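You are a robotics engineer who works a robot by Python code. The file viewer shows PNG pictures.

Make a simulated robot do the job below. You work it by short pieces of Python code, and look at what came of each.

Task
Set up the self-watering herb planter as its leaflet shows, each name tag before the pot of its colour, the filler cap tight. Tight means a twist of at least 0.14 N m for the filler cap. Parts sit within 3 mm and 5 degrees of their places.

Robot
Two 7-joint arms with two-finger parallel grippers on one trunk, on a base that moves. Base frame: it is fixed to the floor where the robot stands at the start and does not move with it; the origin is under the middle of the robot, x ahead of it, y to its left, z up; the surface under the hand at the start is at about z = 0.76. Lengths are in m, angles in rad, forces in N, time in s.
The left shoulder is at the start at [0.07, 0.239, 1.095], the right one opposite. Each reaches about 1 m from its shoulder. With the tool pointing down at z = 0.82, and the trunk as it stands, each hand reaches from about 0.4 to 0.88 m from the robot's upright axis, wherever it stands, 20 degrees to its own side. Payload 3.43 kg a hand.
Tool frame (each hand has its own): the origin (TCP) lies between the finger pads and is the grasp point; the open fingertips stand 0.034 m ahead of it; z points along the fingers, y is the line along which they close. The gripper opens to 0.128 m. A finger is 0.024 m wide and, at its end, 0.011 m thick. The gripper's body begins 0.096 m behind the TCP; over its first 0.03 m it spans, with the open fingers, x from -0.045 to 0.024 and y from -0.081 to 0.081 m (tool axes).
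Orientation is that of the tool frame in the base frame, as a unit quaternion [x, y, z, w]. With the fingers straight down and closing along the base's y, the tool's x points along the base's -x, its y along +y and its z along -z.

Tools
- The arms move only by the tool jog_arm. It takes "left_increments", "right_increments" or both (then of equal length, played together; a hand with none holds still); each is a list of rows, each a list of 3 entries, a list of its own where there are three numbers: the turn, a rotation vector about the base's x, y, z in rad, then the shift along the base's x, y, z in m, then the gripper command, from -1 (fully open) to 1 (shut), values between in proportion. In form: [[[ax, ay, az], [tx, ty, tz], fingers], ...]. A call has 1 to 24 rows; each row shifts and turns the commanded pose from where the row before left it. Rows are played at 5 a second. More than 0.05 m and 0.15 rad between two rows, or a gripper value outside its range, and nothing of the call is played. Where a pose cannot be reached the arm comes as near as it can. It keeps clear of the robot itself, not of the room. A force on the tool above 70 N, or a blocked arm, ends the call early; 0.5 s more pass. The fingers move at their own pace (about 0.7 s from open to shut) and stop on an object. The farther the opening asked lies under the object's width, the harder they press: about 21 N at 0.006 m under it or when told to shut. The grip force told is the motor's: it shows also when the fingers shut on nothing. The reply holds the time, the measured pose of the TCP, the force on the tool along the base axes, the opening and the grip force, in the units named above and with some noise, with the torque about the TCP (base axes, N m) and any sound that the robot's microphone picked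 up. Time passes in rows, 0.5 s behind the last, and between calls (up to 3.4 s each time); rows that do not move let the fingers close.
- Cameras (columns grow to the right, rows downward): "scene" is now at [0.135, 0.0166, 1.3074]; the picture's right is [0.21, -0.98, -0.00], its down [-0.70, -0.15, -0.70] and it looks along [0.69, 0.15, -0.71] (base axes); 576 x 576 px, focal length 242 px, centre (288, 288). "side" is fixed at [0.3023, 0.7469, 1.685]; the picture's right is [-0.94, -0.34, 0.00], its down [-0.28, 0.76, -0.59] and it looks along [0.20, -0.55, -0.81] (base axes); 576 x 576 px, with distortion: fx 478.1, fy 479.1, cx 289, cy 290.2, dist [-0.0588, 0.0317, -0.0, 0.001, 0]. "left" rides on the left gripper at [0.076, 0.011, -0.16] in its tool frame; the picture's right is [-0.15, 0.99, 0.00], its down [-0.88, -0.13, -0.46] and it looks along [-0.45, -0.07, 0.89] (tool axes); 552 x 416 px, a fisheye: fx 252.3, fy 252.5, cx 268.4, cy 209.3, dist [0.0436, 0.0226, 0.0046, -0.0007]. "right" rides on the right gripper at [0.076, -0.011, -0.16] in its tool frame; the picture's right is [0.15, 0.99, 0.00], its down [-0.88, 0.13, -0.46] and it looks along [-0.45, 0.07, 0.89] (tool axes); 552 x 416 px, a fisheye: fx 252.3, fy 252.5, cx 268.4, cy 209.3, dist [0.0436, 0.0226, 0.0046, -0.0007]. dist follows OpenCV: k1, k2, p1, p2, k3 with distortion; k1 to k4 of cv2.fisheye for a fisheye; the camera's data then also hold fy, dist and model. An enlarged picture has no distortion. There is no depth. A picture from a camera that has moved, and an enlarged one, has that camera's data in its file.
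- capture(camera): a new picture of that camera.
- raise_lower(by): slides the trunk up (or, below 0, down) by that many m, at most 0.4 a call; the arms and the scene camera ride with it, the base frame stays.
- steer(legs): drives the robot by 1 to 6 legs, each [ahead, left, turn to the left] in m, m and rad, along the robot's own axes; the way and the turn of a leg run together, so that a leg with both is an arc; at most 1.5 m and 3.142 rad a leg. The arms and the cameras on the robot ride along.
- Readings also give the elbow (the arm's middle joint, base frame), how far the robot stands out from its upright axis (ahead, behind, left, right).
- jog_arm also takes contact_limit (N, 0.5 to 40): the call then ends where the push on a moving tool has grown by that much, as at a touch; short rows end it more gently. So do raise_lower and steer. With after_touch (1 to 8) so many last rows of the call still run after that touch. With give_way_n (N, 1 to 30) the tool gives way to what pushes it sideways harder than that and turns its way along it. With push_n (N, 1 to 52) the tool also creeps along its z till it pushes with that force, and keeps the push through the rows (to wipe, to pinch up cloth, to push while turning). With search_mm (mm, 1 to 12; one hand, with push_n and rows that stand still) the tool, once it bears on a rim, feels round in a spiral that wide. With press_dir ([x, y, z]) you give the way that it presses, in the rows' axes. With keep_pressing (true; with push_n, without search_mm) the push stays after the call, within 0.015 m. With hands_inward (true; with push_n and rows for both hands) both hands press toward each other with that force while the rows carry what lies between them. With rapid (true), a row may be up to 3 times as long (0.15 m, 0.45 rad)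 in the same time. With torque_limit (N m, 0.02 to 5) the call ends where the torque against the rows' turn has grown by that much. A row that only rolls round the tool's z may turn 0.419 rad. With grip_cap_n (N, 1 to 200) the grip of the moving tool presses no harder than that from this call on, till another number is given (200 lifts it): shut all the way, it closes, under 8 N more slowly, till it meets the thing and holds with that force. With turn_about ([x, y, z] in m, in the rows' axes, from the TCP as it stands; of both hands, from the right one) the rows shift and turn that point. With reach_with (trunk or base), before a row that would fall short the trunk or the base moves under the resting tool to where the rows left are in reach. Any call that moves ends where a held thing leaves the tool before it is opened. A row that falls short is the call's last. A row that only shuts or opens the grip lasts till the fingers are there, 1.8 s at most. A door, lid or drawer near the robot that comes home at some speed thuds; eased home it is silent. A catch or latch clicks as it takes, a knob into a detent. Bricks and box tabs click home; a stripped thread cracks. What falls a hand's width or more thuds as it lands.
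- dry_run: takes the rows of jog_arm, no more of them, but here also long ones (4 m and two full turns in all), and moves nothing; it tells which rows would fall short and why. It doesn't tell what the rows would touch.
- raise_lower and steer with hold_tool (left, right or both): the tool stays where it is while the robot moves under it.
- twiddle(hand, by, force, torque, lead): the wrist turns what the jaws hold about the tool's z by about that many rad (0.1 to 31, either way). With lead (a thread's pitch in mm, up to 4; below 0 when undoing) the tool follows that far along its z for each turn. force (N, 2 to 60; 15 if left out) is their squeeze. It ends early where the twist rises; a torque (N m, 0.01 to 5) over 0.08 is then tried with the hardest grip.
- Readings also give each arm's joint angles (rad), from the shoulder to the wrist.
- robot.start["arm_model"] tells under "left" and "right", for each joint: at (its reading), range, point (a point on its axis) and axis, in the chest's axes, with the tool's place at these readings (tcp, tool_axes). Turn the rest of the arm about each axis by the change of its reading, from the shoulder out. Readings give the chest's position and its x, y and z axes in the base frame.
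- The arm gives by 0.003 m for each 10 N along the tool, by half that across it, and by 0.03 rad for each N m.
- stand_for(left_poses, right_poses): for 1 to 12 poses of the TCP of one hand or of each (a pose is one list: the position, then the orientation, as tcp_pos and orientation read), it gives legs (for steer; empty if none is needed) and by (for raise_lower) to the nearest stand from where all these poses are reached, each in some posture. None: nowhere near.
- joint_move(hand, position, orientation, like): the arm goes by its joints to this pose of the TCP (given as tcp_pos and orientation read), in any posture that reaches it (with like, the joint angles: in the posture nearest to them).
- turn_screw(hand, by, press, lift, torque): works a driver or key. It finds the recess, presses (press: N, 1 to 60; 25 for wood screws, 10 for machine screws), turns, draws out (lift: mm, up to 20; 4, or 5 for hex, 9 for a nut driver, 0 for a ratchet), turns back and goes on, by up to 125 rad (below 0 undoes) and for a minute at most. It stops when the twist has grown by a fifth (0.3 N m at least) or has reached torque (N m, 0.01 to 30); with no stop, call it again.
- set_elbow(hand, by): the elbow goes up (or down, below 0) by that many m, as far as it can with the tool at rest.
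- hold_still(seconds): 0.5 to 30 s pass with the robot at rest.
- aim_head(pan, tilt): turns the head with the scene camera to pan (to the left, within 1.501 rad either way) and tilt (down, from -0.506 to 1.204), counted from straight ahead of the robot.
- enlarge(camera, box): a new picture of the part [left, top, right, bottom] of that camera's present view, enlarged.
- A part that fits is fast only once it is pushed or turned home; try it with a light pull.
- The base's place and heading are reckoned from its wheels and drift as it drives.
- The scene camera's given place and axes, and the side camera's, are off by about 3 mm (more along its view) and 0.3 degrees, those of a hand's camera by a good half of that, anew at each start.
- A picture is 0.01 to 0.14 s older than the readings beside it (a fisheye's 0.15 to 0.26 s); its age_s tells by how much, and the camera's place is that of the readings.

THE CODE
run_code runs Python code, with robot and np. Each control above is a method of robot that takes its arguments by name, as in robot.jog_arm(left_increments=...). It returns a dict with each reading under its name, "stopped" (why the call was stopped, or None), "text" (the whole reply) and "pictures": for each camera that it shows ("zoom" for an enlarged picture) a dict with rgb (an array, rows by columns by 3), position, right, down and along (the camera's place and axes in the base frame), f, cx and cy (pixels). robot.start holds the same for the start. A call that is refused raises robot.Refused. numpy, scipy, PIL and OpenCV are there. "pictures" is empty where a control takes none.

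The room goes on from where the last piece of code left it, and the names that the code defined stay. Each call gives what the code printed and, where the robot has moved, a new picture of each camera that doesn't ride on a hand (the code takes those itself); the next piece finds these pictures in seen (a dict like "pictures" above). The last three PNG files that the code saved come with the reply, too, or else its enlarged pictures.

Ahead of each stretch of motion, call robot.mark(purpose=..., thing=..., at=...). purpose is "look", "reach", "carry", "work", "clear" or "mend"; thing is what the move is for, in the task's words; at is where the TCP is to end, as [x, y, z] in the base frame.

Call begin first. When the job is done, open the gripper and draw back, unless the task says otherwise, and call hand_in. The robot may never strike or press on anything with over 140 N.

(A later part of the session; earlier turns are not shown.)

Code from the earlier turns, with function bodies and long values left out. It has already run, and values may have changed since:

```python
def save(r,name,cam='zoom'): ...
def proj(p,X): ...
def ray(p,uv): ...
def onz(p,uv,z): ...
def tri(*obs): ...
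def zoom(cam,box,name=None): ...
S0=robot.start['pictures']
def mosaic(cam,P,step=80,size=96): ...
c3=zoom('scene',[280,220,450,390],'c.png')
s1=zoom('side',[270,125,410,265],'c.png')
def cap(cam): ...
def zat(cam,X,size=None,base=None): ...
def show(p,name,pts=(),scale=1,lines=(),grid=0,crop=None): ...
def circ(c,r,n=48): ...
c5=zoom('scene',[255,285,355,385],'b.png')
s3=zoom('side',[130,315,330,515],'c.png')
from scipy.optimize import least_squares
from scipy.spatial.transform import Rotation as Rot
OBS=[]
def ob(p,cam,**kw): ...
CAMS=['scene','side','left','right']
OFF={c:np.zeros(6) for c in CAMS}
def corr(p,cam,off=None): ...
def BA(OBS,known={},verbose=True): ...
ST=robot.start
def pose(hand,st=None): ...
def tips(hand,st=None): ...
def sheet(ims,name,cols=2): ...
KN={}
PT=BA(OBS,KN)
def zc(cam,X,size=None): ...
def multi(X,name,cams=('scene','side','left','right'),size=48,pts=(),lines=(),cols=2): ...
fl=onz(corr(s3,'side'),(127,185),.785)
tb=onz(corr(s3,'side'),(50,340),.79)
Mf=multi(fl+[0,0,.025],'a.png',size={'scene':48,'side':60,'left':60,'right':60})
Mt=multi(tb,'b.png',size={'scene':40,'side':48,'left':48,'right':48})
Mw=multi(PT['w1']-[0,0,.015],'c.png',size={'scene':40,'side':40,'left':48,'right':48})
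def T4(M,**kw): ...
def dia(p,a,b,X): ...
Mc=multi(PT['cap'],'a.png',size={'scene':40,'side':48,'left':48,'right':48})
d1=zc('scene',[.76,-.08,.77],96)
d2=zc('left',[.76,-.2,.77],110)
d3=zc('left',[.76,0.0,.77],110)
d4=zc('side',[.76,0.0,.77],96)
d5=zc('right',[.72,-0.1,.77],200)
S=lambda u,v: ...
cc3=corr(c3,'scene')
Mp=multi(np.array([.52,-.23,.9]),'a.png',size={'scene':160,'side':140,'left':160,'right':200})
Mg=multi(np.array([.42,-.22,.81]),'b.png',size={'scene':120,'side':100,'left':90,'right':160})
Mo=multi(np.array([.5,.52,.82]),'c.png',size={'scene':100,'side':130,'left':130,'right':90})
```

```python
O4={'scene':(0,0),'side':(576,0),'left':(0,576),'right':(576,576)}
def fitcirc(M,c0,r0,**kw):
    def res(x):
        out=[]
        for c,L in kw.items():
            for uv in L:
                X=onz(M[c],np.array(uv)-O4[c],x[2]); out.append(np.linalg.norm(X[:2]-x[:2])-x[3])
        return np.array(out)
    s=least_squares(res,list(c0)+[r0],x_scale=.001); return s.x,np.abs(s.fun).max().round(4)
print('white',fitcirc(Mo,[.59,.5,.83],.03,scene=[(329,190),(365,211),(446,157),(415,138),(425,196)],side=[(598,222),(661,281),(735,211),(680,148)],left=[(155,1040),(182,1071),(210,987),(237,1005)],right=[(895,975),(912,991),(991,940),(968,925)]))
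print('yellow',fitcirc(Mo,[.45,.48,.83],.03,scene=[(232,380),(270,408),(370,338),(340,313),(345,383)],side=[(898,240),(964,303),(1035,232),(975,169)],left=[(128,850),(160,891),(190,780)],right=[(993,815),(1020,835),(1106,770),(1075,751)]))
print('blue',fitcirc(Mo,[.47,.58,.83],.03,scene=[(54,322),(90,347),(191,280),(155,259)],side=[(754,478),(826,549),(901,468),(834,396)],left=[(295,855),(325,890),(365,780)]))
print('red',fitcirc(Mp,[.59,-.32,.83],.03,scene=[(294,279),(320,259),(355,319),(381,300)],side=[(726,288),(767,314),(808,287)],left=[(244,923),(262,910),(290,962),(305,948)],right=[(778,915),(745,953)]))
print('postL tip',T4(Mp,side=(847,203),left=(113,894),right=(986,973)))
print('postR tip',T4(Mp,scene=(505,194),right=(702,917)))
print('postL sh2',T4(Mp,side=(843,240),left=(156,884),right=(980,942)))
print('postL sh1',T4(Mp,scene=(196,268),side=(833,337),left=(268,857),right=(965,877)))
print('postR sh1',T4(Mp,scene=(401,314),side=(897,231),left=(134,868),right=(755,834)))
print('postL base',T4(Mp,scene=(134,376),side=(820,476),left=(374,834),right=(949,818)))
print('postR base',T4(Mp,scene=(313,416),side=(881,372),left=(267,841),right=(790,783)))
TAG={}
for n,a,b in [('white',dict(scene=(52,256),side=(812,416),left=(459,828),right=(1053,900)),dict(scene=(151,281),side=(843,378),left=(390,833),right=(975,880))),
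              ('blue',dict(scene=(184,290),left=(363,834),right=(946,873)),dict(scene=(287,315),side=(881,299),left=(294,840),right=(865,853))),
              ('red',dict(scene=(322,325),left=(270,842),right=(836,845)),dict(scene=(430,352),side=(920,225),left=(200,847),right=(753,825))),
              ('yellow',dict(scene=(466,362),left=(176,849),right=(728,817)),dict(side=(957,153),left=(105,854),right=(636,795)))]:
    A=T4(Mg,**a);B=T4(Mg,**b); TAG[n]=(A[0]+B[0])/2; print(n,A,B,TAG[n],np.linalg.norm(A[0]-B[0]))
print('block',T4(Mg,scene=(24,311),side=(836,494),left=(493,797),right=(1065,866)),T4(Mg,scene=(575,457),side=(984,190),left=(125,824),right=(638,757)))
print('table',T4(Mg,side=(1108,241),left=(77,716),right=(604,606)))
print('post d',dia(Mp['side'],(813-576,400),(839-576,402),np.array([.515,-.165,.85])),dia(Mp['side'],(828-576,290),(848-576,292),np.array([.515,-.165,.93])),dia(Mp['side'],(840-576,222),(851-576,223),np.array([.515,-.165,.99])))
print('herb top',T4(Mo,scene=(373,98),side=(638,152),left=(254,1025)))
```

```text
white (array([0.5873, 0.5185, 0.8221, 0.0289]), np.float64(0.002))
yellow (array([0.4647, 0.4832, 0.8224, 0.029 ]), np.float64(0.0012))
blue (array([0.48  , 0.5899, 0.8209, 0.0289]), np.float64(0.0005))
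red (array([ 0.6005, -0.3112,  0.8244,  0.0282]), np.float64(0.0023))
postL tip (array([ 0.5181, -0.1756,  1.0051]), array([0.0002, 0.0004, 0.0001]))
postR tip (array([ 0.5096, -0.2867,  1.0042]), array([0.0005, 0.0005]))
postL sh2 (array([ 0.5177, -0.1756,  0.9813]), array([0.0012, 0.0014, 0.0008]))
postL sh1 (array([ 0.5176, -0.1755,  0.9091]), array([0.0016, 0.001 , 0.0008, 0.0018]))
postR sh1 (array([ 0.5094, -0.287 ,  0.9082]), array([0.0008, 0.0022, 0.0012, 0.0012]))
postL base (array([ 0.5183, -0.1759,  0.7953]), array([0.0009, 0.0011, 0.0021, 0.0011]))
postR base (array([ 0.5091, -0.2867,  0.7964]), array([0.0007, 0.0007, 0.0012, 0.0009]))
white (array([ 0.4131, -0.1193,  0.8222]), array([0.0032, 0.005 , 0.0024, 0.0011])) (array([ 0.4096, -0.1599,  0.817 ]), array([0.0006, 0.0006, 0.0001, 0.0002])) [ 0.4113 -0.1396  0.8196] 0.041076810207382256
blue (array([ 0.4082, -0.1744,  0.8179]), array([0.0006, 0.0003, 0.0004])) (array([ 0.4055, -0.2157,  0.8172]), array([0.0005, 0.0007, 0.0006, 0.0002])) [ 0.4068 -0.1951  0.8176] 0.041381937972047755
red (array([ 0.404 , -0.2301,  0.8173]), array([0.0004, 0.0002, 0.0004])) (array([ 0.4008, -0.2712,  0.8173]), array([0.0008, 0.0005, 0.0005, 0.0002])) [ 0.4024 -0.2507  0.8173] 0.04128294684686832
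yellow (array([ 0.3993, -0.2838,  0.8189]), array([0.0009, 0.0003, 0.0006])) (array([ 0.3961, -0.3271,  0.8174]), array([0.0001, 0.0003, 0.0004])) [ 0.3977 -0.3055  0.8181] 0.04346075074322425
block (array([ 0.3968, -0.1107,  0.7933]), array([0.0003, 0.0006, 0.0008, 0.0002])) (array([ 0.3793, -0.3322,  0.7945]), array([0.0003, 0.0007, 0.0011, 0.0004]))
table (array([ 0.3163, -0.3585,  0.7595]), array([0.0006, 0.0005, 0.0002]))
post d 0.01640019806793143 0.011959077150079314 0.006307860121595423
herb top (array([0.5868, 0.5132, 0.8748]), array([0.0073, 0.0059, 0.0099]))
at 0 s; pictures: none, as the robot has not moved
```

```python
t,R=pose('right')
def tl(t,R,L): return [t+R@np.array(q) for q in L]
p=zc('side',t+[0,0,.1],170)
lines=[tl(t,R,[(x,0,.03),(x,0,-.3)]) for x in(-.045,0,.045)]+[tl(t,R,[(-.06,0,z),(.06,0,z)]) for z in(0,-.096,-.126,-.17,-.236)]
show(p,'a.png',lines=lines,scale=1.5)
t,R=pose('left')
p=zc('scene',t+[0,0,.1],240)
lines=[tl(t,R,[(0,y,.03),(0,y,-.3)]) for y in(-.081,-.045,0,.045,.081)]+[tl(t,R,[(0,-.09,z),(0,.09,z)]) for z in(0,-.096,-.126,-.17,-.236)]
show(p,'b.png',lines=lines,scale=1.5)
R0=np.diag([-1.,1,-1])
def ori(yaw=0,tilt=0,tdir=None):
    # yaw about base z; tilt>0: fingers point forward (wrist leans to the robot)
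    return (Rot.from_rotvec([0,0,yaw])*Rot.from_rotvec([0,-tilt,0])).as_matrix()@R0
def dry(hand,poses,st=None):
    t,R=pose(hand,st); rows=[]
    for X,Rn in poses:
        rows.append([list(Rot.from_matrix(Rn@R.T).as_rotvec()),list(np.array(X)-t),0]); t=np.array(X);R=Rn
    r=robot.dry_run(**{hand+'_increments':rows}); return r['text']
for tilt in(0,.2):
    Rw=ori(-.06,tilt)
    print(tilt,dry('right',[([.44,-.143,1.05],Rw),([.466,-.143,.834],Rw),([.466,-.143,.90],Rw),([.478,.047,.9],Rw),([.478,.047,.823],Rw),([.4525,-.31,.9],Rw),([.4525,-.31,.834],Rw)]))
```

```text
0 every row is in reach
0.2 every row is in reach
at 0 s; pictures: scene, side, a.png, b.png
```

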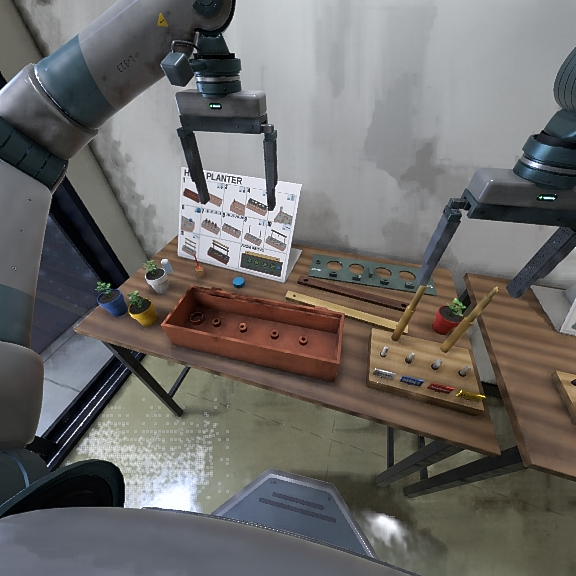

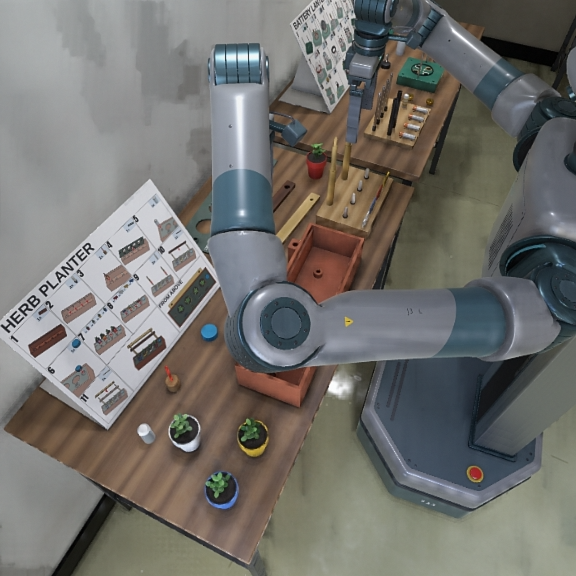

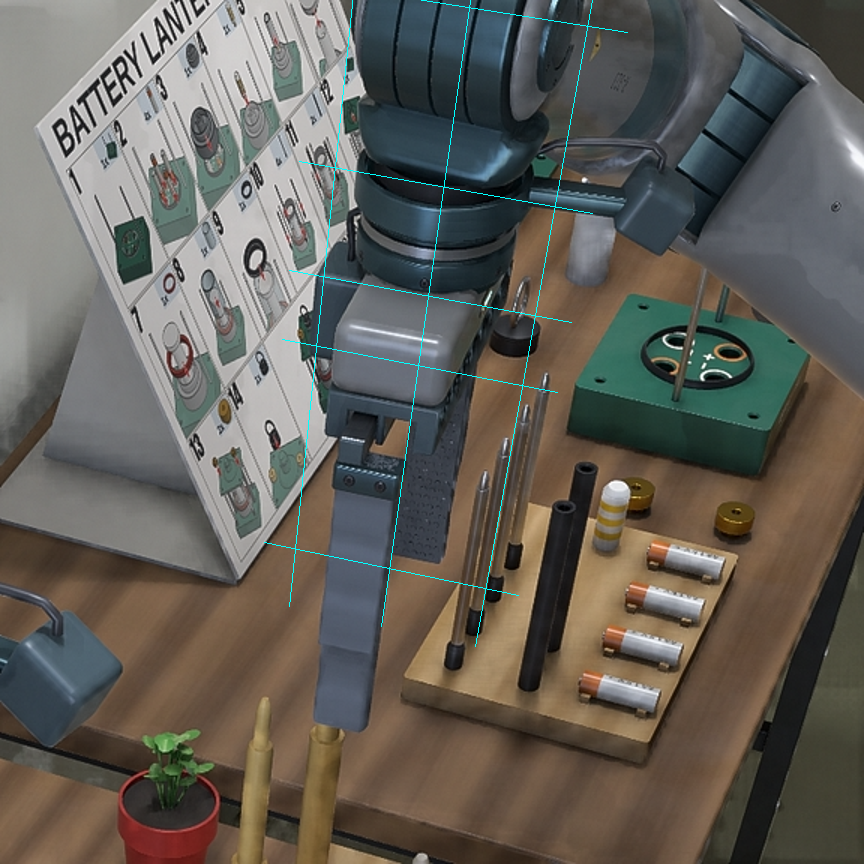

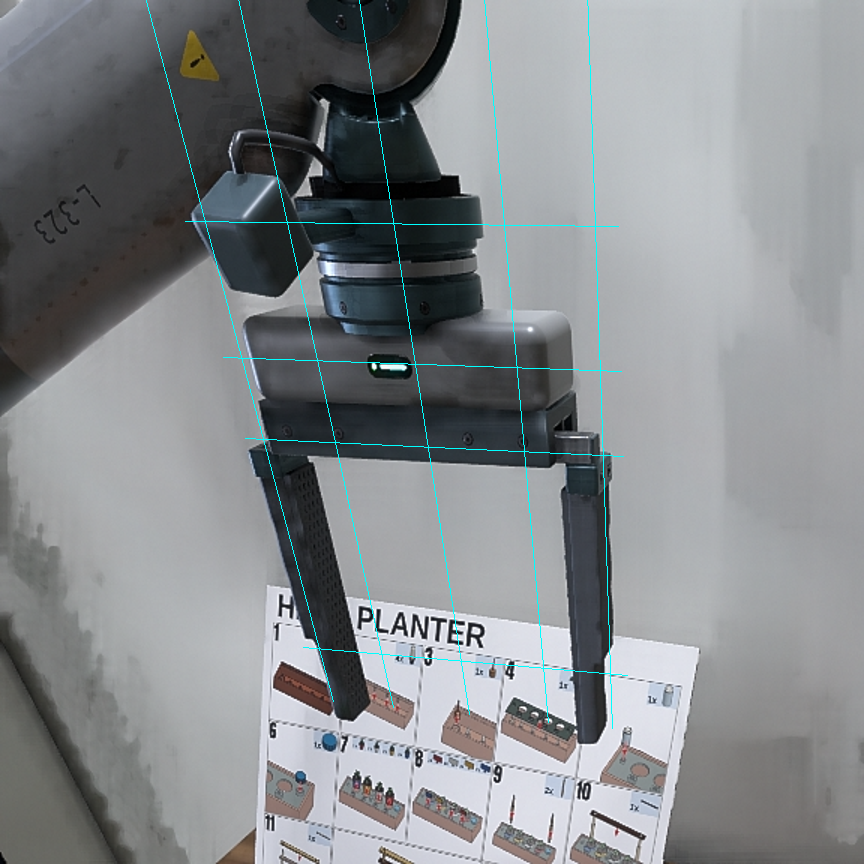

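```python
AM=robot.start['arm_model']
def fk(hand,q,st=None):
    st=st or ST; m=AM[hand]
    C=np.array(st['chest axes'],float).T; c=np.array(st['chest position'],float)
    R=np.eye(3); t=np.zeros(3); pts=[]; axs=[]
    for i in range(7):
        a=np.array(m['axis'][i]); a=a/np.linalg.norm(a); p=np.array(m['point'][i])
        pts.append(C@(R@p+t)+c); axs.append(C@R@a)
        Ri=Rot.from_rotvec(a*(q[i]-m['at'][i])).as_matrix()
        t=t+R@(p-Ri@p); R=R@Ri
    T=C@(R@np.array(m['tcp'])+t)+c; RT=C@R@np.array(m['tool_axes']).T
    return np.array(pts),np.array(axs),T,RT
def ik(hand,q,X,Rn,st=None,n=60):
    q=np.array(q,float); lo,hi=np.array(AM[hand]['range']).T
    for _ in range(n):
        P,A,T,RT=fk(hand,q,st)
        e=np.r_[X-T,Rot.from_matrix(Rn@RT.T).as_rotvec()]
        if np.linalg.norm(e)<1e-4: break
        e=e*min(1,.05/np.linalg.norm(e))
        J=np.vstack([np.cross(A,T-P).T,A.T])
        dq=J.T@np.linalg.solve(J@J.T+1e-5*np.eye(6),e)
        q=np.clip(q+dq,lo,hi)
    return q,np.linalg.norm(e)
def segd(a,b,c,d):
    s=np.linspace(0,1,30)[:,None]; A=a+(b-a)*s; B=c+(d-c)*s
    return np.linalg.norm(A[:,None]-B[None],axis=2).min()
POSTS=[np.array([.518,-.1756]),np.array([.5094,-.2868])]
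def clr(hand,q,st=None):
    P,A,T,RT=fk(hand,q,st)
    return min(segd(P[i],P[j],np.r_[p,.8],np.r_[p,1.005]) for p in POSTS for i,j in((1,3),(3,5)))
q=ST['right_joint angles']; Rw=ori(-.06,.17)
print(fk('right',q)[2])
for X in [[.44,-.143,1.0],[.466,-.143,.834],[.466,-.143,.90],[.47,-.05,.9],[.478,.047,.9],[.478,.047,.823],[.48,.123,.823],[.483,.21,.823],[.486,.286,.823],[.486,.286,.9],[.4525,-.31,.9],[.4525,-.31,.834]]:
    q,e=ik('right',q,np.array(X),Rw); P=fk('right',q)[0]; print(X,round(e,4),q.round(2),P[3],P[5],clr('right',q).round(3))
print(dry('right',[([.44,-.143,1.05],Rw),([.466,-.143,.834],Rw),([.466,-.143,.90],Rw),([.486,.286,.9],Rw),([.486,.286,.823],Rw)]))
```

```text
[ 0.4712 -0.2142  1.061 ]
[0.44, -0.143, 1.0] 0.0 [ 1.63  0.61 -1.17  2.33 -1.4   1.89 -1.36] [ 0.4354 -0.4609  1.1297] [ 0.4001 -0.1407  1.2326] 0.193
[0.466, -0.143, 0.834] 0.0 [ 1.32  0.66 -1.37  2.33 -1.85  1.76 -1.47] [ 0.4189 -0.4744  1.0127] [ 0.4261 -0.1407  1.0666] 0.094
[0.466, -0.143, 0.9] 0.0 [ 1.44  0.64 -1.28  2.33 -1.68  1.82 -1.44] [ 0.4292 -0.4699  1.0556] [ 0.4261 -0.1407  1.1326] 0.122
[0.47, -0.05, 0.9] 0.0 [ 1.46  0.39 -1.32  2.21 -1.7   1.84 -1.32] [ 0.4753 -0.3741  1.0564] [ 0.4301 -0.0477  1.1326] 0.082
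[0.478, 0.047, 0.9] 0.0 [ 1.47  0.16 -1.36  2.02 -1.74  1.84 -1.28] [ 0.496  -0.276   1.0605] [0.4381 0.0493 1.1326] 0.058
[0.478, 0.047, 0.823] 0.0 [ 1.36  0.18 -1.47  2.02 -1.89  1.77 -1.29] [ 0.4885 -0.2821  1.0111] [0.4381 0.0493 1.0556] 0.022
[0.48, 0.123, 0.823] 0.0 [ 1.37  0.   -1.48  1.84 -1.9   1.76 -1.29] [ 0.49   -0.2065  1.0137] [0.4401 0.1253 1.0556] 0.034
[0.483, 0.21, 0.823] 0.0 [ 1.38 -0.2  -1.49  1.59 -1.92  1.73 -1.34] [ 0.4763 -0.1224  1.0205] [0.4431 0.2123 1.0556] 0.069
[0.486, 0.286, 0.823] 0.0 [ 1.39 -0.38 -1.49  1.31 -1.94  1.69 -1.42] [ 0.4494 -0.0489  1.0301] [0.4461 0.2883 1.0556] 0.146
[0.486, 0.286, 0.9] 0.0 [ 1.5  -0.39 -1.39  1.31 -1.86  1.78 -1.43] [ 0.4524 -0.0448  1.075 ] [0.4461 0.2883 1.1326] 0.162
[0.4525, -0.31, 0.9] 0.0 [ 1.32  1.11 -1.13  2.39 -1.66  1.75 -1.85] [ 0.2819 -0.6096  1.0546] [ 0.4126 -0.3077  1.1326] 0.161
[0.4525, -0.31, 0.834] 0.0 [ 1.18  1.12 -1.2   2.39 -1.83  1.65 -1.87] [ 0.2705 -0.6118  1.026 ] [ 0.4126 -0.3077  1.0666] 0.117
every row is in reach
at 0 s; pictures: scene, side
```

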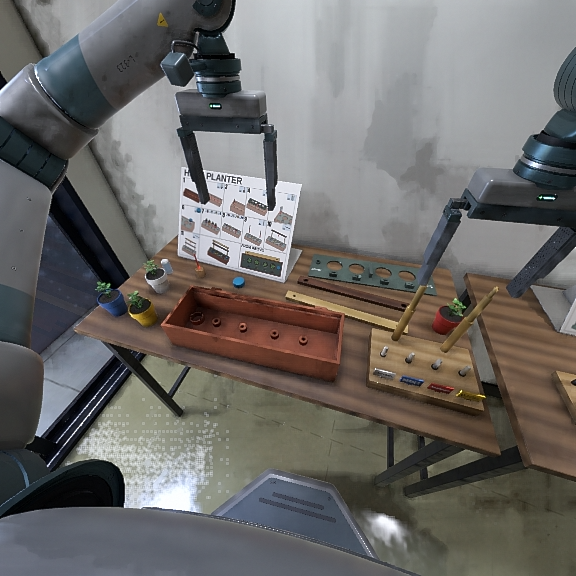

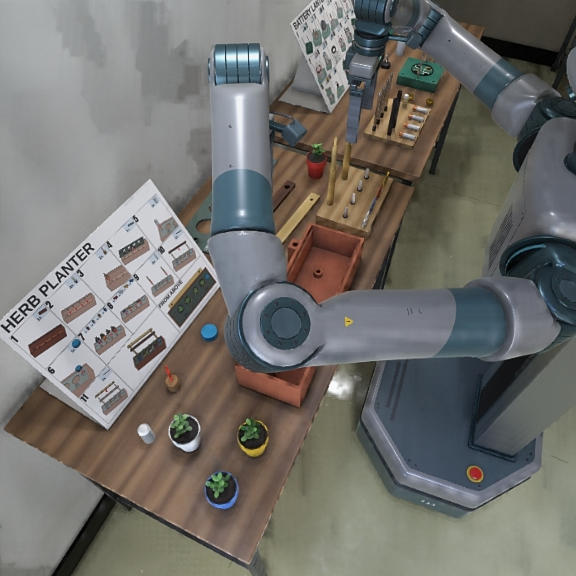

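```python
def stz(dz):
    s=dict(ST); s['chest position']=list(np.array(ST['chest position'])+[0,0,dz]); return s
for dz in(.12,.18):
    s=stz(dz); q=ST['right_joint angles']; print('dz',dz)
    for X,Rn in [([.44,-.143,1.05],Rw),([.466,-.143,.834],Rw),([.478,.047,.9],Rw),([.478,.047,.823],Rw),([.48,.123,.823],Rw),([.483,.21,.823],Rw),([.486,.286,.823],Rw),([.4525,-.31,.834],Rw),([.79,-.13,.805],Rw),([.47,.167,.87],Rw),([.41,-.14,.835],ori(1.49,0)),([.43,.286,.895],ori(1.53,0))]:
        q,e=ik('right',q,np.array(X),Rn,s,n=200); P=fk('right',q,s)[0]; print(X,round(e,4),q.round(2),P[3],P[5],clr('right',q,s).round(3))
```

```text
dz 0.12
[0.44, -0.143, 1.05] 0.0 [ 1.49  0.63 -1.24  2.39 -1.57  1.85 -1.35] [ 0.4333 -0.4662  1.1974] [ 0.4001 -0.1407  1.2826] 0.248
[0.466, -0.143, 0.834] 0.0 [ 1.12  0.66 -1.5   2.25 -2.15  1.63 -1.53] [ 0.3919 -0.4771  1.0613] [ 0.4261 -0.1407  1.0666] 0.113
[0.478, 0.047, 0.9] 0.0 [ 1.23  0.18 -1.44  2.   -2.02  1.81 -1.35] [ 0.4738 -0.2823  1.0767] [0.4381 0.0493 1.1326] 0.08
[0.478, 0.047, 0.823] 0.0 [ 1.13  0.19 -1.54  1.93 -2.16  1.7  -1.39] [ 0.4564 -0.2877  1.0353] [0.4381 0.0493 1.0556] 0.061
[0.48, 0.123, 0.823] 0.0 [ 1.14  0.01 -1.54  1.76 -2.16  1.7  -1.39] [ 0.4588 -0.2117  1.0357] [0.4401 0.1253 1.0556] 0.069
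[0.483, 0.21, 0.823] 0.0 [ 1.14 -0.19 -1.54  1.5  -2.17  1.67 -1.43] [ 0.4468 -0.1256  1.0437] [0.4431 0.2123 1.0556] 0.095
[0.486, 0.286, 0.823] 0.0 [ 1.15 -0.38 -1.54  1.22 -2.17  1.62 -1.5 ] [ 0.4214 -0.0489  1.0578] [0.4461 0.2883 1.0556] 0.168
[0.4525, -0.31, 0.834] 0.0 [ 1.12  1.11 -1.52  2.3  -2.12  1.4  -1.85] [ 0.2671 -0.6081  1.1209] [ 0.4126 -0.3077  1.0666] 0.117
[0.79, -0.13, 0.805] 0.0001 [ 1.27  0.26 -1.46  0.95 -1.94  1.3  -2.36] [ 0.4744 -0.3153  1.0941] [ 0.75   -0.1277  1.0376] 0.08
[0.47, 0.167, 0.87] 0.0 [ 1.23 -0.09 -1.53  1.71 -2.06  1.72 -1.32] [ 0.4692 -0.1655  1.0759] [0.4301 0.1693 1.1026] 0.087
[0.41, -0.14, 0.835] 0.0 [ 1.35  0.65 -1.79  2.3  -1.94  1.43 -2.94] [ 0.4195 -0.4728  1.1305] [ 0.4101 -0.14    1.071 ] 0.129
[0.43, 0.286, 0.895] 0.0 [ 1.4  -0.38 -1.63  1.34 -1.73  1.54 -2.95] [ 0.45   -0.0512  1.1471] [0.4301 0.286  1.131 ] 0.201
dz 0.18
[0.44, -0.143, 1.05] 0.0 [ 1.37  0.64 -1.31  2.41 -1.74  1.82 -1.37] [ 0.4255 -0.4704  1.2117] [ 0.4001 -0.1407  1.2826] 0.258
[0.466, -0.143, 0.834] 0.0 [ 1.03  0.66 -1.55  2.16 -2.27  1.55 -1.57] [ 0.3769 -0.4744  1.0899] [ 0.4261 -0.1407  1.0666] 0.115
[0.478, 0.047, 0.9] 0.0 [ 1.13  0.19 -1.49  1.95 -2.15  1.76 -1.4 ] [ 0.4561 -0.2862  1.0941] [0.4381 0.0493 1.1326] 0.104
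[0.478, 0.047, 0.823] 0.0 [ 1.03  0.19 -1.57  1.85 -2.27  1.64 -1.44] [ 0.4361 -0.2888  1.0572] [0.4381 0.0493 1.0556] 0.09
[0.48, 0.123, 0.823] 0.0 [ 1.04  0.02 -1.57  1.68 -2.27  1.64 -1.44] [ 0.4383 -0.2128  1.0566] [0.4401 0.1253 1.0556] 0.095
[0.483, 0.21, 0.823] 0.0 [ 1.04 -0.19 -1.57  1.42 -2.27  1.61 -1.48] [ 0.4265 -0.1253  1.0649] [0.4431 0.2123 1.0556] 0.12
[0.486, 0.286, 0.823] 0.0 [ 1.04 -0.39 -1.57  1.12 -2.27  1.55 -1.56] [ 0.4008 -0.0458  1.0812] [0.4461 0.2883 1.0556] 0.191
[0.4525, -0.31, 0.834] 0.0 [ 1.03  1.08 -1.58  2.22 -2.24  1.3  -1.84] [ 0.2681 -0.6001  1.1557] [ 0.4126 -0.3077  1.0666] 0.117
[0.79, -0.13, 0.805] 0.0 [ 1.21  0.2  -1.49  0.81 -1.95  1.2  -2.42] [ 0.4685 -0.2929  1.1258] [ 0.7501 -0.1277  1.0376] 0.108
[0.47, 0.167, 0.87] 0.0 [ 1.15 -0.09 -1.6   1.65 -2.16  1.65 -1.36] [ 0.4554 -0.1679  1.1002] [0.4301 0.1693 1.1026] 0.114
[0.41, -0.14, 0.835] 0.0 [ 1.33  0.62 -1.95  2.21 -2.05  1.3  -2.93] [ 0.4236 -0.4609  1.1768] [ 0.4101 -0.14    1.071 ] 0.13
[0.43, 0.286, 0.895] 0.0 [ 1.33 -0.38 -1.73  1.29 -1.77  1.45 -2.97] [ 0.4426 -0.0485  1.1791] [0.4301 0.286  1.131 ] 0.228
at 0 s; pictures: none, as the robot has not moved
```

```python
from scipy.spatial.transform import Slerp
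def gcmd(w): return float(np.clip(1-w/.064,-1,1))
GW={'left':.128,'right':.128}
def upd(r,quiet=False):
    global ST
    ST={**ST,**{k:v for k,v in r.items() if k not in('pictures',)}}
    if r.get('stopped'): print('STOPPED:',r['stopped'])
    return r
def rep(hand):
    t,R=pose(hand); zt=R[:,2]
    print(hand,'tcp',t,'yaw %.3f'%np.arctan2(-R[0,1],R[1,1]),'z',zt,'F',ST[hand+'_force'],'T',ST[hand+'_wrist_torque'],'w',ST[hand+'_gripper_width'],'ff',ST[hand+'_finger_force'],'elb',ST[hand+'_elbow'])
def plan(hand,wps,vmax=.045,acc=.014,blend=.04,vend=.004,nmin=1,start=None):
    """wps: list of (pos,R or None,width or None); rounded corners, smooth speed"""
    t,R=start if start is not None else pose(hand)
    P=[t];Rs=[R];Ws=[GW[hand]]
    for X,Rn,w in wps:
        P.append(np.array(X,float)); Rs.append(Rs[-1] if Rn is None else Rn); Ws.append(Ws[-1] if w is None else w)
    n=len(P)-1; u=np.linspace(0,n,n*200+1); P=np.array(P)
    pos=np.stack([np.interp(u,range(n+1),P[:,k]) for k in range(3)],1)
    L=np.linalg.norm(np.diff(P,axis=0),axis=1)+1e-9
    bl=blend if np.ndim(blend) else [blend]*n
    for i in range(1,n):
        a=min(bl[i-1],L[i-1]*(.5 if i>1 else .7),L[i]*(.5 if i<n-1 else .7))
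        ua=i-a/L[i-1]; ub=i+a/L[i]
        A=P[i]+(P[i-1]-P[i])*a/L[i-1]; B=P[i]+(P[i+1]-P[i])*a/L[i]
        m=(u>ua)&(u<ub)
        s=np.where(u[m]<i,.5*(u[m]-ua)/(i-ua+1e-12),.5+.5*(u[m]-i)/(ub-i+1e-12))[:,None]
        pos[m]=(1-s)**2*A+2*s*(1-s)*P[i]+s*s*B
    rots=Slerp(range(n+1),Rot.from_matrix(np.array(Rs)))(u)
    ws=np.interp(u,range(n+1),Ws)
    ds=np.maximum(np.linalg.norm(np.diff(pos,axis=0),axis=1),(rots[1:]*rots[:-1].inv()).magnitude()*.33)+1e-9
    s=np.r_[0,np.cumsum(ds)]
    v=np.minimum(vmax,np.minimum(np.sqrt(.006**2+2*acc*s),np.sqrt(vend**2+2*acc*.7*(s[-1]-s))))
    T=np.r_[0,np.cumsum(ds/((v[1:]+v[:-1])/2))]
    N=max(nmin,int(np.ceil(T[-1])))
    idx=np.interp(np.linspace(0,T[-1],N+1),T,np.arange(len(T)))
    ui=np.interp(idx,np.arange(len(T)),u)
    pp=np.stack([np.interp(ui,u,pos[:,k]) for k in range(3)],1)
    rr=Slerp(range(n+1),Rot.from_matrix(np.array(Rs)))(np.clip(ui,0,n)); ww=np.interp(ui,u,ws)
    return [[(rr[i+1]*rr[i].inv()).as_rotvec().tolist(),(pp[i+1]-pp[i]).tolist(),gcmd(ww[i+1])] for i in range(N)]
def still(hand,n=1,w=None): return [[[0,0,0],[0,0,0],gcmd(GW[hand] if w is None else w)] for _ in range(n)]
def play(left=None,right=None,**kw):
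    rows={h:list(r) for h,r in(('left',left),('right',right)) if r}
    N=max(len(r) for r in rows.values())
    for h,r in rows.items():
        while len(r)<N: r.append([[0,0,0],[0,0,0],r[-1][2]])
    for i in range(0,N,24):
        r=upd(robot.jog_arm(**{h+'_increments':x[i:i+24] for h,x in rows.items()},**kw))
        for h,x in rows.items(): GW[h]=.064*(1-x[i:i+24][-1][2])
        if r.get('stopped'): break
    return r
def go(hand,wps,kw={},**pk):
    r=play(**{hand:plan(hand,wps,**pk)},**kw); rep(hand); return r
def mark(purpose,thing,at): robot.mark(purpose=purpose,thing=thing,at=[float(round(a,4)) for a in at])
mark('reach','wick',[.466,-.143,.834])
r=upd(robot.raise_lower(by=.16,hold_tool='both')); print(r['text'])
```

```text
clock: 3.0
left_tcp_pos: [0.5655, 0.2064, 1.1166]
left_orientation: [-0.002, 1.0, 0.0, -0.001]
left_force: [-0.6, -0.3, -0.1]
left_wrist_torque: [0.01, 0.0, 0.0]
left_gripper_width: 0.1281
left_finger_force: 0.1
left_joint angles: [1.6, 0.721, -1.333, 1.906, -1.464, 1.805, -1.943]
left_elbow: [0.413, 0.4975, 1.2739]
right_tcp_pos: [0.4759, -0.2151, 1.0578]
right_orientation: [0.0, 1.0, 0.0, 0.0]
right_force: [-0.4, 0.2, 0.1]
right_wrist_torque: [-0.01, -0.01, 0.02]
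right_gripper_width: 0.1283
right_finger_force: 0.0
right_joint angles: [1.381, 0.812, -1.201, 2.229, -1.536, 1.833, -1.744]
right_elbow: [0.3837, -0.5281, 1.2064]
trunk travel left (down, up): [-0.735, 0.205]
robot x, y, heading: [0.0003, -0.0021, -0.0]
stands out: [0.617, 0.299, 0.575, 0.608]
chest position: [0.0052, -0.0, 1.2561]
chest axes: [[1.0, 0.0, -0.0041], [0.0, 1.0, 0.0001], [0.0041, -0.0001, 1.0]]
head pan, tilt: [0.208, 0.785]
at 3 s; pictures: scene, side
```

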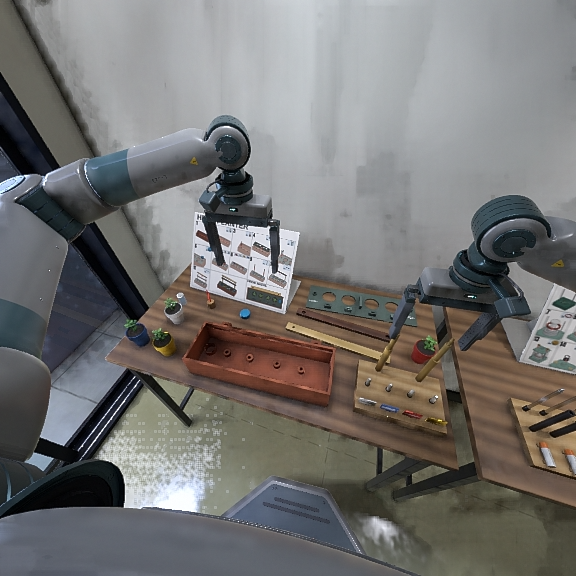

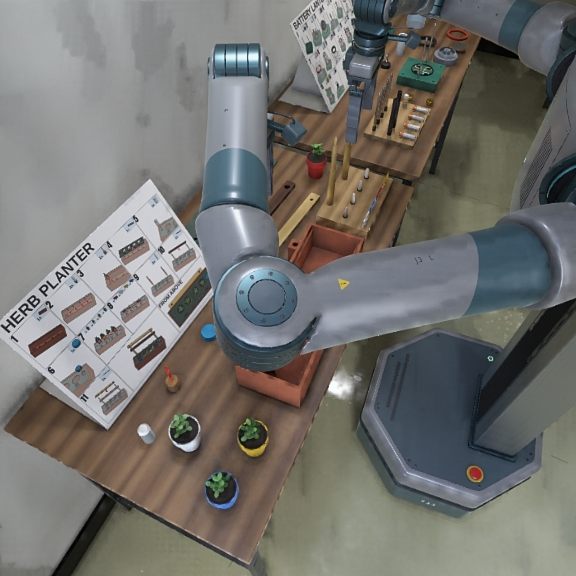

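```python
WK={k:PT[k].copy() for k in('w1','w2','w3','w4')}
WK['w1']=np.array([.4658,-.1435,.826])
for k in('w2','w3','w4'): WK[k]=WK[k]+[-.0002,-.0004,0]
WOFF=np.array([-.004,0,0]); ZW=.8345
def wpos(k,z): return np.r_[WK[k][:2]+WOFF[:2],z]
FLOAT=np.array([.6704,.4252]); RL=ori(np.pi/2-.036,0)
mark('reach','wick',wpos('w1',ZW))
rr=plan('right',[(wpos('w1',.97)-[.008,0,0],Rw,.05),(wpos('w1',.872),Rw,.032)])
ll=plan('left',[(np.r_[FLOAT,.97],RL,.05)])
print(len(rr),len(ll))
play(left=ll,right=rr); rep('left'); rep('right'); print(ST['right_joint angles'],ST['chest position'])
M=multi(WK['w1'],'a.png',size={'scene':64,'side':64,'left':200,'right':120},pts=[WK[k] for k in WK],lines=tips('right'))
```

```text
8 15
left tcp [0.6691 0.4251 0.9713] yaw 1.531 z [-0.0028  0.0029 -1.    ] F [-0.3, 0.4, 0.2] T [-0.03, 0.03, 0.03] w 0.0502 ff 0.1 elb [0.3578, 0.5568, 1.2167]
right tcp [ 0.4617 -0.1447  0.8724] yaw -0.059 z [ 0.1651 -0.0148 -0.9862] F [-0.2, 0.7, 0.8] T [0.0, 0.02, 0.03] w 0.0318 ff 0.0 elb [0.3979, -0.4785, 1.1106]
[1.147, 0.665, -1.55, 2.271, -2.152, 1.618, -1.492] [0.005, 0.0019, 1.2568]
at 8 s; pictures: scene, side, a.png
```

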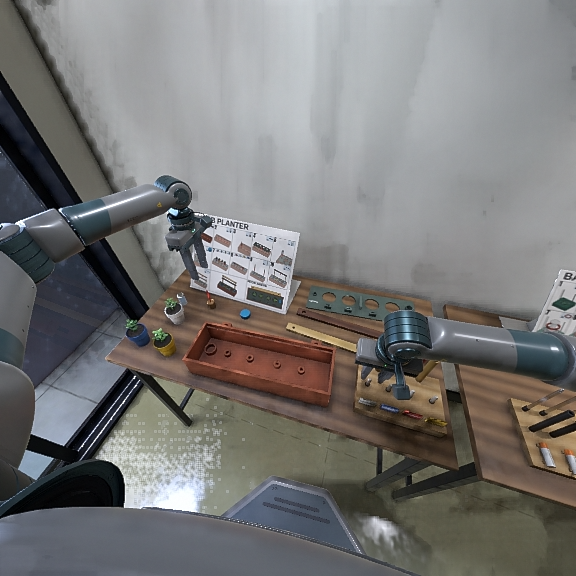

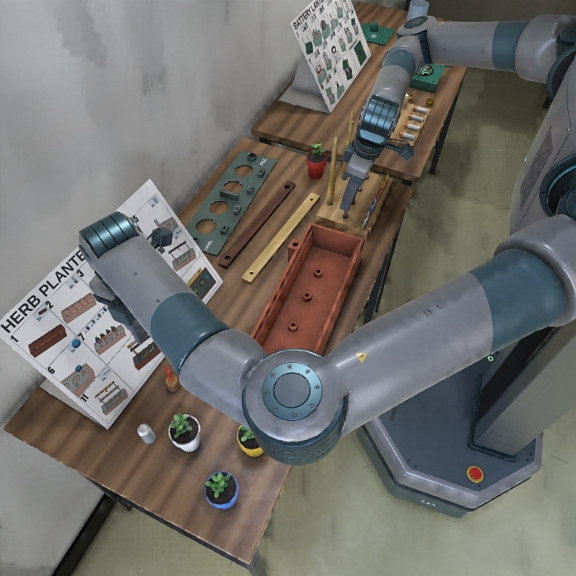

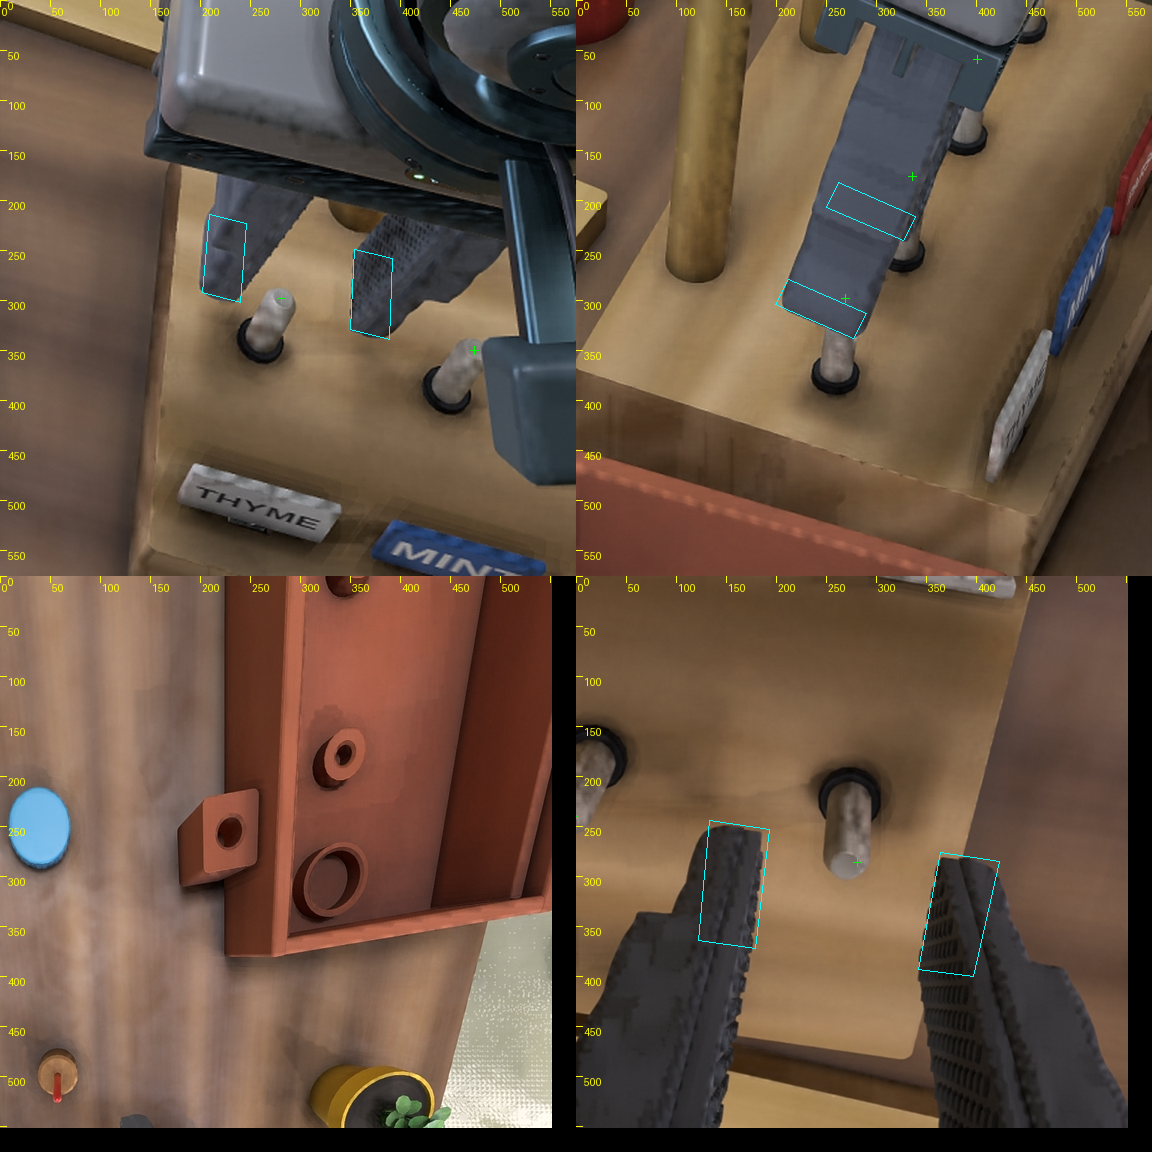

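```python
_corr=corr
def corr(p,cam,off=None):
    p=p.get('raw',p); q=_corr(p,cam,off); q['raw']=p; return q
def ob(p,cam,**kw):
    for k,v in kw.items(): OBS.append((k,cam,p.get('raw',p),np.array(v,float)))
pa=zc('right',WK['w1'],70); pb=zc('right',PT['k4'],70); pc_=zc('left',np.r_[FLOAT,.83],70); pd=zc('left',(PT['k1']+PT['ring'])/2,90)
sheet([show(pa,None,grid=50,pts=[WK['w1']],lines=tips('right')),show(zc('right',WK['w3'],160),None,grid=50,pts=list(WK.values())),show(pc_,None,grid=50,pts=[np.r_[FLOAT,.8509],np.r_[FLOAT,.7888]],lines=tips('left')),show(pd,None,grid=50,pts=[PT['k1'],PT['ring'],PT['pL']])],'a.png')
pe=zc('scene',PT['k3'],96); pf=zc('side',PT['k3'],96); pg=zc('scene',PT['k1'],96); ph=zc('side',[.77,-.13,.77],140)
allp=[PT[k] for k in PT if k[0] in 'kpFBr' and 'f' not in k]
sheet([show(q,None,grid=50,pts=allp) for q in(pe,pf,pg,ph)],'b.png')
print(ST['right_tcp_pos'],ST['right_orientation'],pa['raw']['position'],pa['age_s'])
r=robot.capture(camera='right'); print(r['text'], r.keys())
```

```text
[0.4617, -0.1447, 0.8724] [0.029, 0.996, -0.005, 0.083] [ 0.3608 -0.1478  1.0172] 0.225
taken dict_keys(['stopped', 'text', 'taken', 'pictures'])
at 8 s; pictures: a.png, b.png
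```

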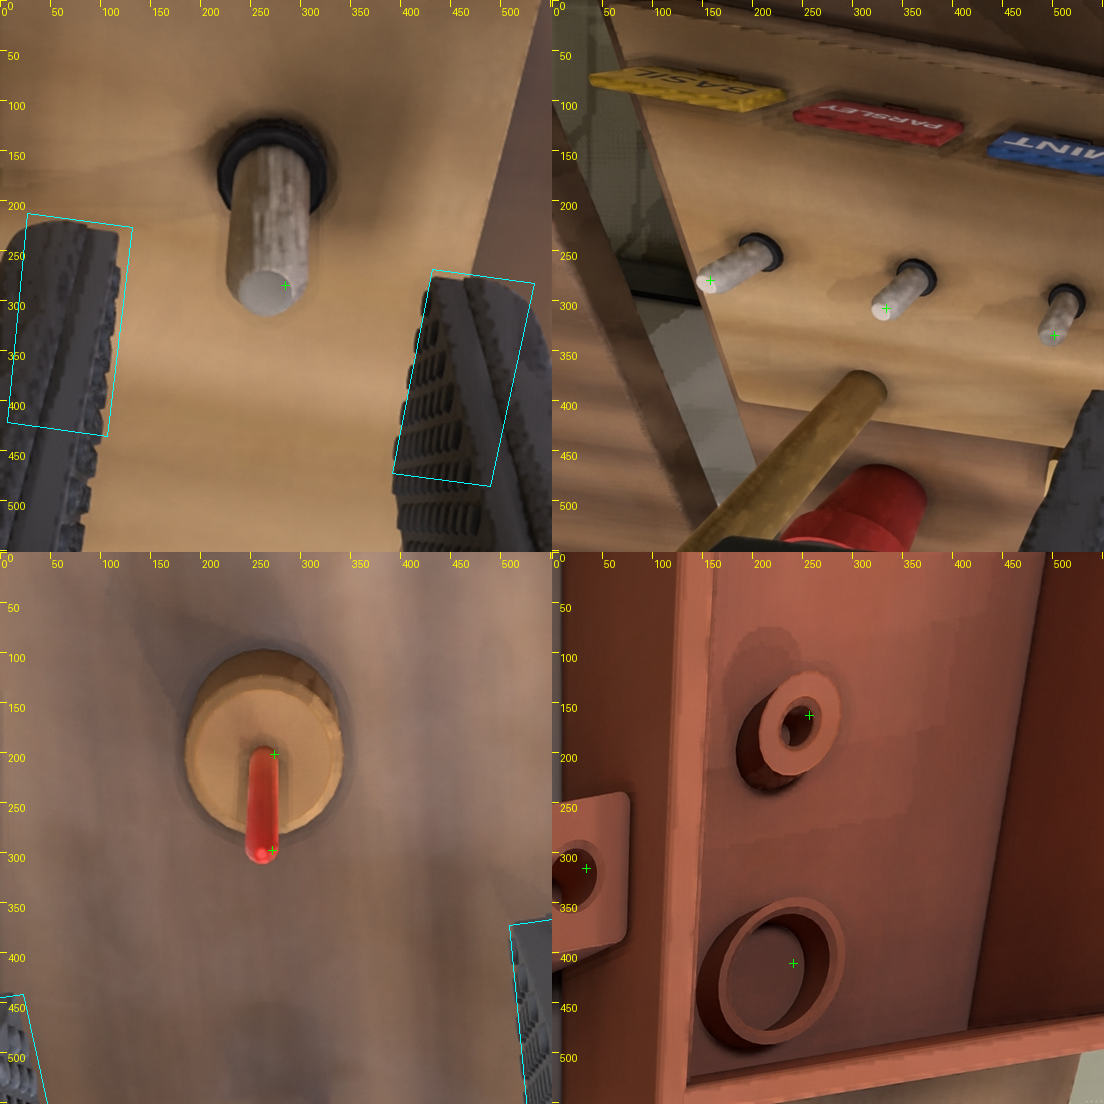

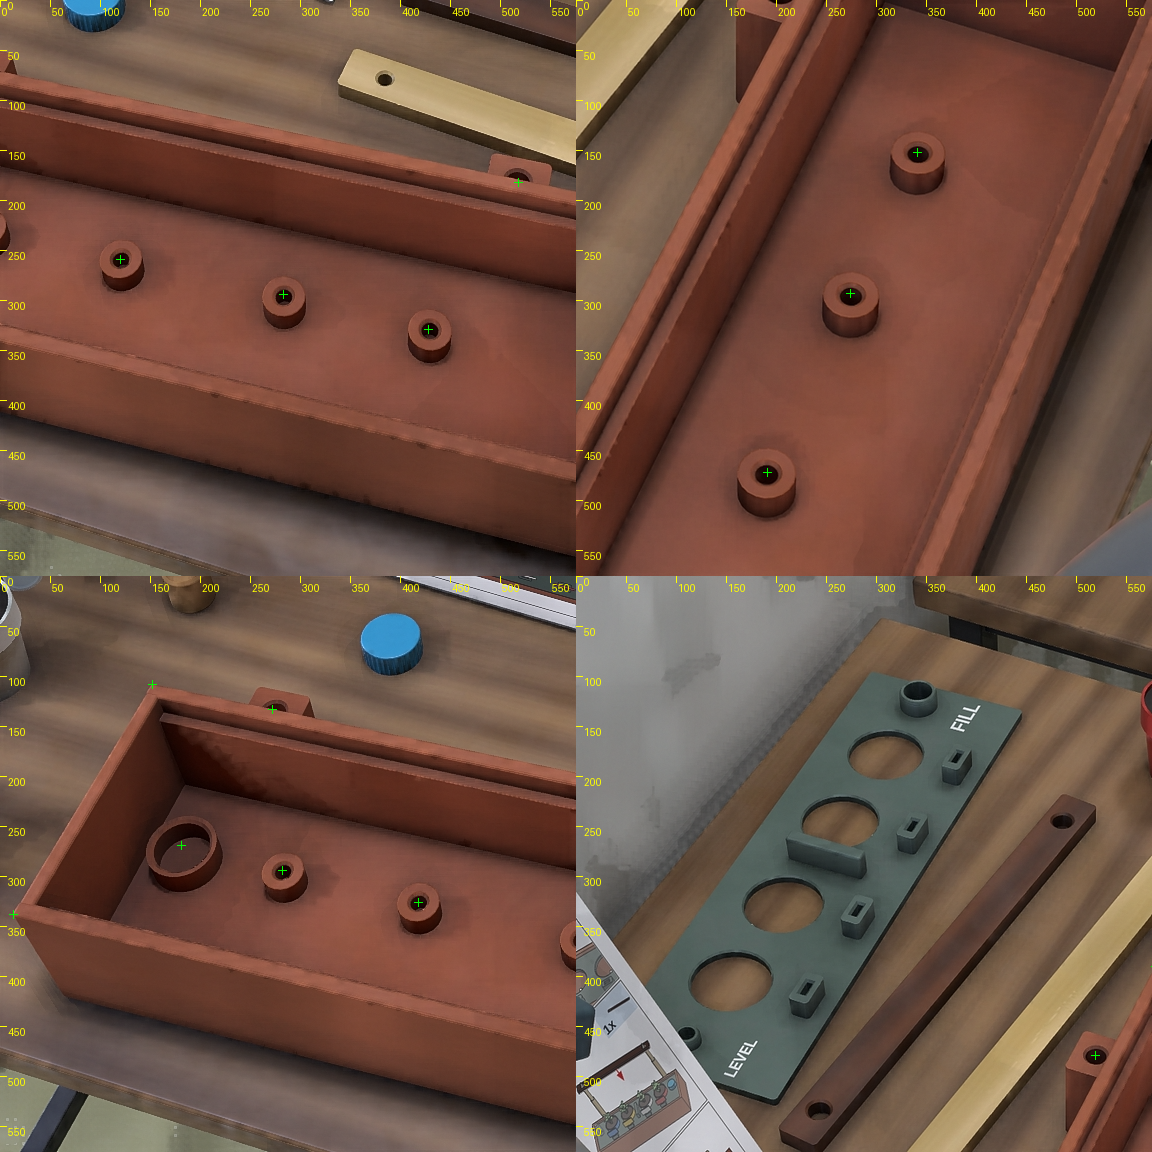

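```python
pw=zc('right',WK['w3'],160)
ob(pa,'right',w1=(265,291)); ob(pw,'right',w4=(706-552,284),w3=(881-552,311),w2=(1050-552,338))
ob(pc_,'left',ftip=(262,854-552),ftop=(263,755-552)); ob(pd,'left',k1=(800-552,723-552),ring=(783-552,970-552),pL=(575-552,879-552))
for c,v in dict(scene=(229,179),side=(796,211),left=(350,903),right=(909,896)).items(): ob(Mf[c] if 'raw' in Mf[c] else dict(Mf[c],**{k:S0[c][k] for k in('position','right','down','along')}),c,ftip=np.array(v)-O4[c])
ob(pe,'scene',k2=(121,259),k3=(284,295),k4=(429,329)); ob(pf,'side',k4=(918-576,153),k3=(851-576,294),k2=(766-576,473)); ob(pg,'scene',k1=(283,871-576),ring=(181,845-576))
for j in(0,1): KN[f'rg{j}near']=(tips('right')[j][1]+pose('right')[1]@np.array([0,(2*j-1)*.0006,0]),.0003)
ob(pa,'right',rg0near=(119,231),rg1near=(432,277))
def BA(OBS,known={},verbose=True):
    names=sorted(set(o[0] for o in OBS)); X0=[]
    for n in names:
        os_=[(corr(p,c),uv) for k,c,p,uv in OBS if k==n]
        X0.append(known[n][0] if n in known else PT[n] if n in PT else tri(*os_)[0] if len(os_)>1 else onz(*os_[0],.79))
    key=lambda c,p:(c,tuple(np.round(p['position']/.02).astype(int)))
    PK=sorted(set(key(c,p) for k,c,p,uv in OBS if c!='side')); n0=24+3*len(PK)
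    x0=np.concatenate([np.concatenate([OFF[c] for c in CAMS]),np.zeros(3*len(PK)),np.ravel(X0)])
    def res(x):
        r=[]
        for i,c in enumerate(CAMS):
            s=1 if i<2 else .55
            r+=list(x[6*i:6*i+6]/(s*np.array([.002,.002,.004,.0035,.0035,.0035])))
        N=x[24:n0].reshape(-1,3); r+=list(N.ravel()/.0007)
        Xs=x[n0:].reshape(-1,3)
        for k,c,p,uv in OBS:
            i=CAMS.index(c); X=Xs[names.index(k)]
            if c!='side' and not(k in known and c!='scene'): X=X+N[PK.index(key(c,p))]
            r+=list((proj(_corr(p,c,x[6*i:6*i+6]),X)-uv)/1.0)
        for n,(X,s) in known.items():
            if n in names: r+=list((Xs[names.index(n)]-X)/s)
        return np.array(r)
    s=least_squares(res,x0,loss='soft_l1',x_scale=0.001)
    for i,c in enumerate(CAMS): OFF[c]=s.x[6*i:6*i+6]
    out=dict(zip(names,s.x[n0:].reshape(-1,3)))
    if verbose:
        print('rms',np.sqrt(np.mean(s.fun[n0:]**2)), 'max',np.abs(s.fun[n0:]).max())
        for c in CAMS: print(c,OFF[c])
        for k,v in zip(PK,s.x[24:n0].reshape(-1,3)): print(k[0],np.array(k[1])*.02,v)
        for n in names:
            if n not in known: print(n,out[n])
    return out
PT=BA(OBS,KN)
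```

```text
rms 0.5304618460903737 max 1.8195523092816757
scene [ 0.0011 -0.0003  0.0011  0.004   0.0018  0.0015]
side [ 0.0007  0.0001 -0.0005  0.0015  0.0032 -0.0018]
left [ 0.001   0.0009  0.0051 -0.0025 -0.0009 -0.0021]
right [-0.0009 -0.0005 -0.0023  0.0007  0.0004  0.0029]
left [0.48 0.22 1.28] [-0.0013  0.0002 -0.0002]
left [0.66 0.34 1.12] [ 0.0001 -0.     -0.0006]
right [ 0.36 -0.14  1.02] [ 0.0003 -0.0018  0.0001]
right [ 0.4  -0.22  1.22] [-0.0004  0.0004 -0.0007]
scene [0.14 0.02 1.3 ] [-0.0001  0.0002 -0.0001]
scene [0.14 0.02 1.46] [ 0.     -0.0001  0.0001]
BL [0.5484 0.3743 0.8417]
BR [ 0.5326 -0.0446  0.8427]
FL [0.4092 0.3793 0.8418]
FR [ 0.394  -0.0394  0.8429]
cap [0.6553 0.2852 0.7743]
ftip [0.6717 0.4256 0.8503]
ftop [0.6705 0.4186 0.8178]
k1 [0.487  0.2866 0.7823]
k2 [0.4843 0.2106 0.7822]
k3 [0.4812 0.1229 0.7833]
k4 [0.4783 0.0474 0.7831]
lhR [ 0.5758 -0.196   0.7716]
pL [0.5599 0.3147 0.8189]
pR [0.5494 0.0135 0.8178]
ring [0.489  0.3443 0.7852]
w1 [ 0.4667 -0.1435  0.8247]
w2 [ 0.4622 -0.199   0.825 ]
w3 [ 0.4573 -0.2547  0.8255]
w4 [ 0.4531 -0.3106  0.8255]
at 8 s; pictures: 157_zoom.png
```

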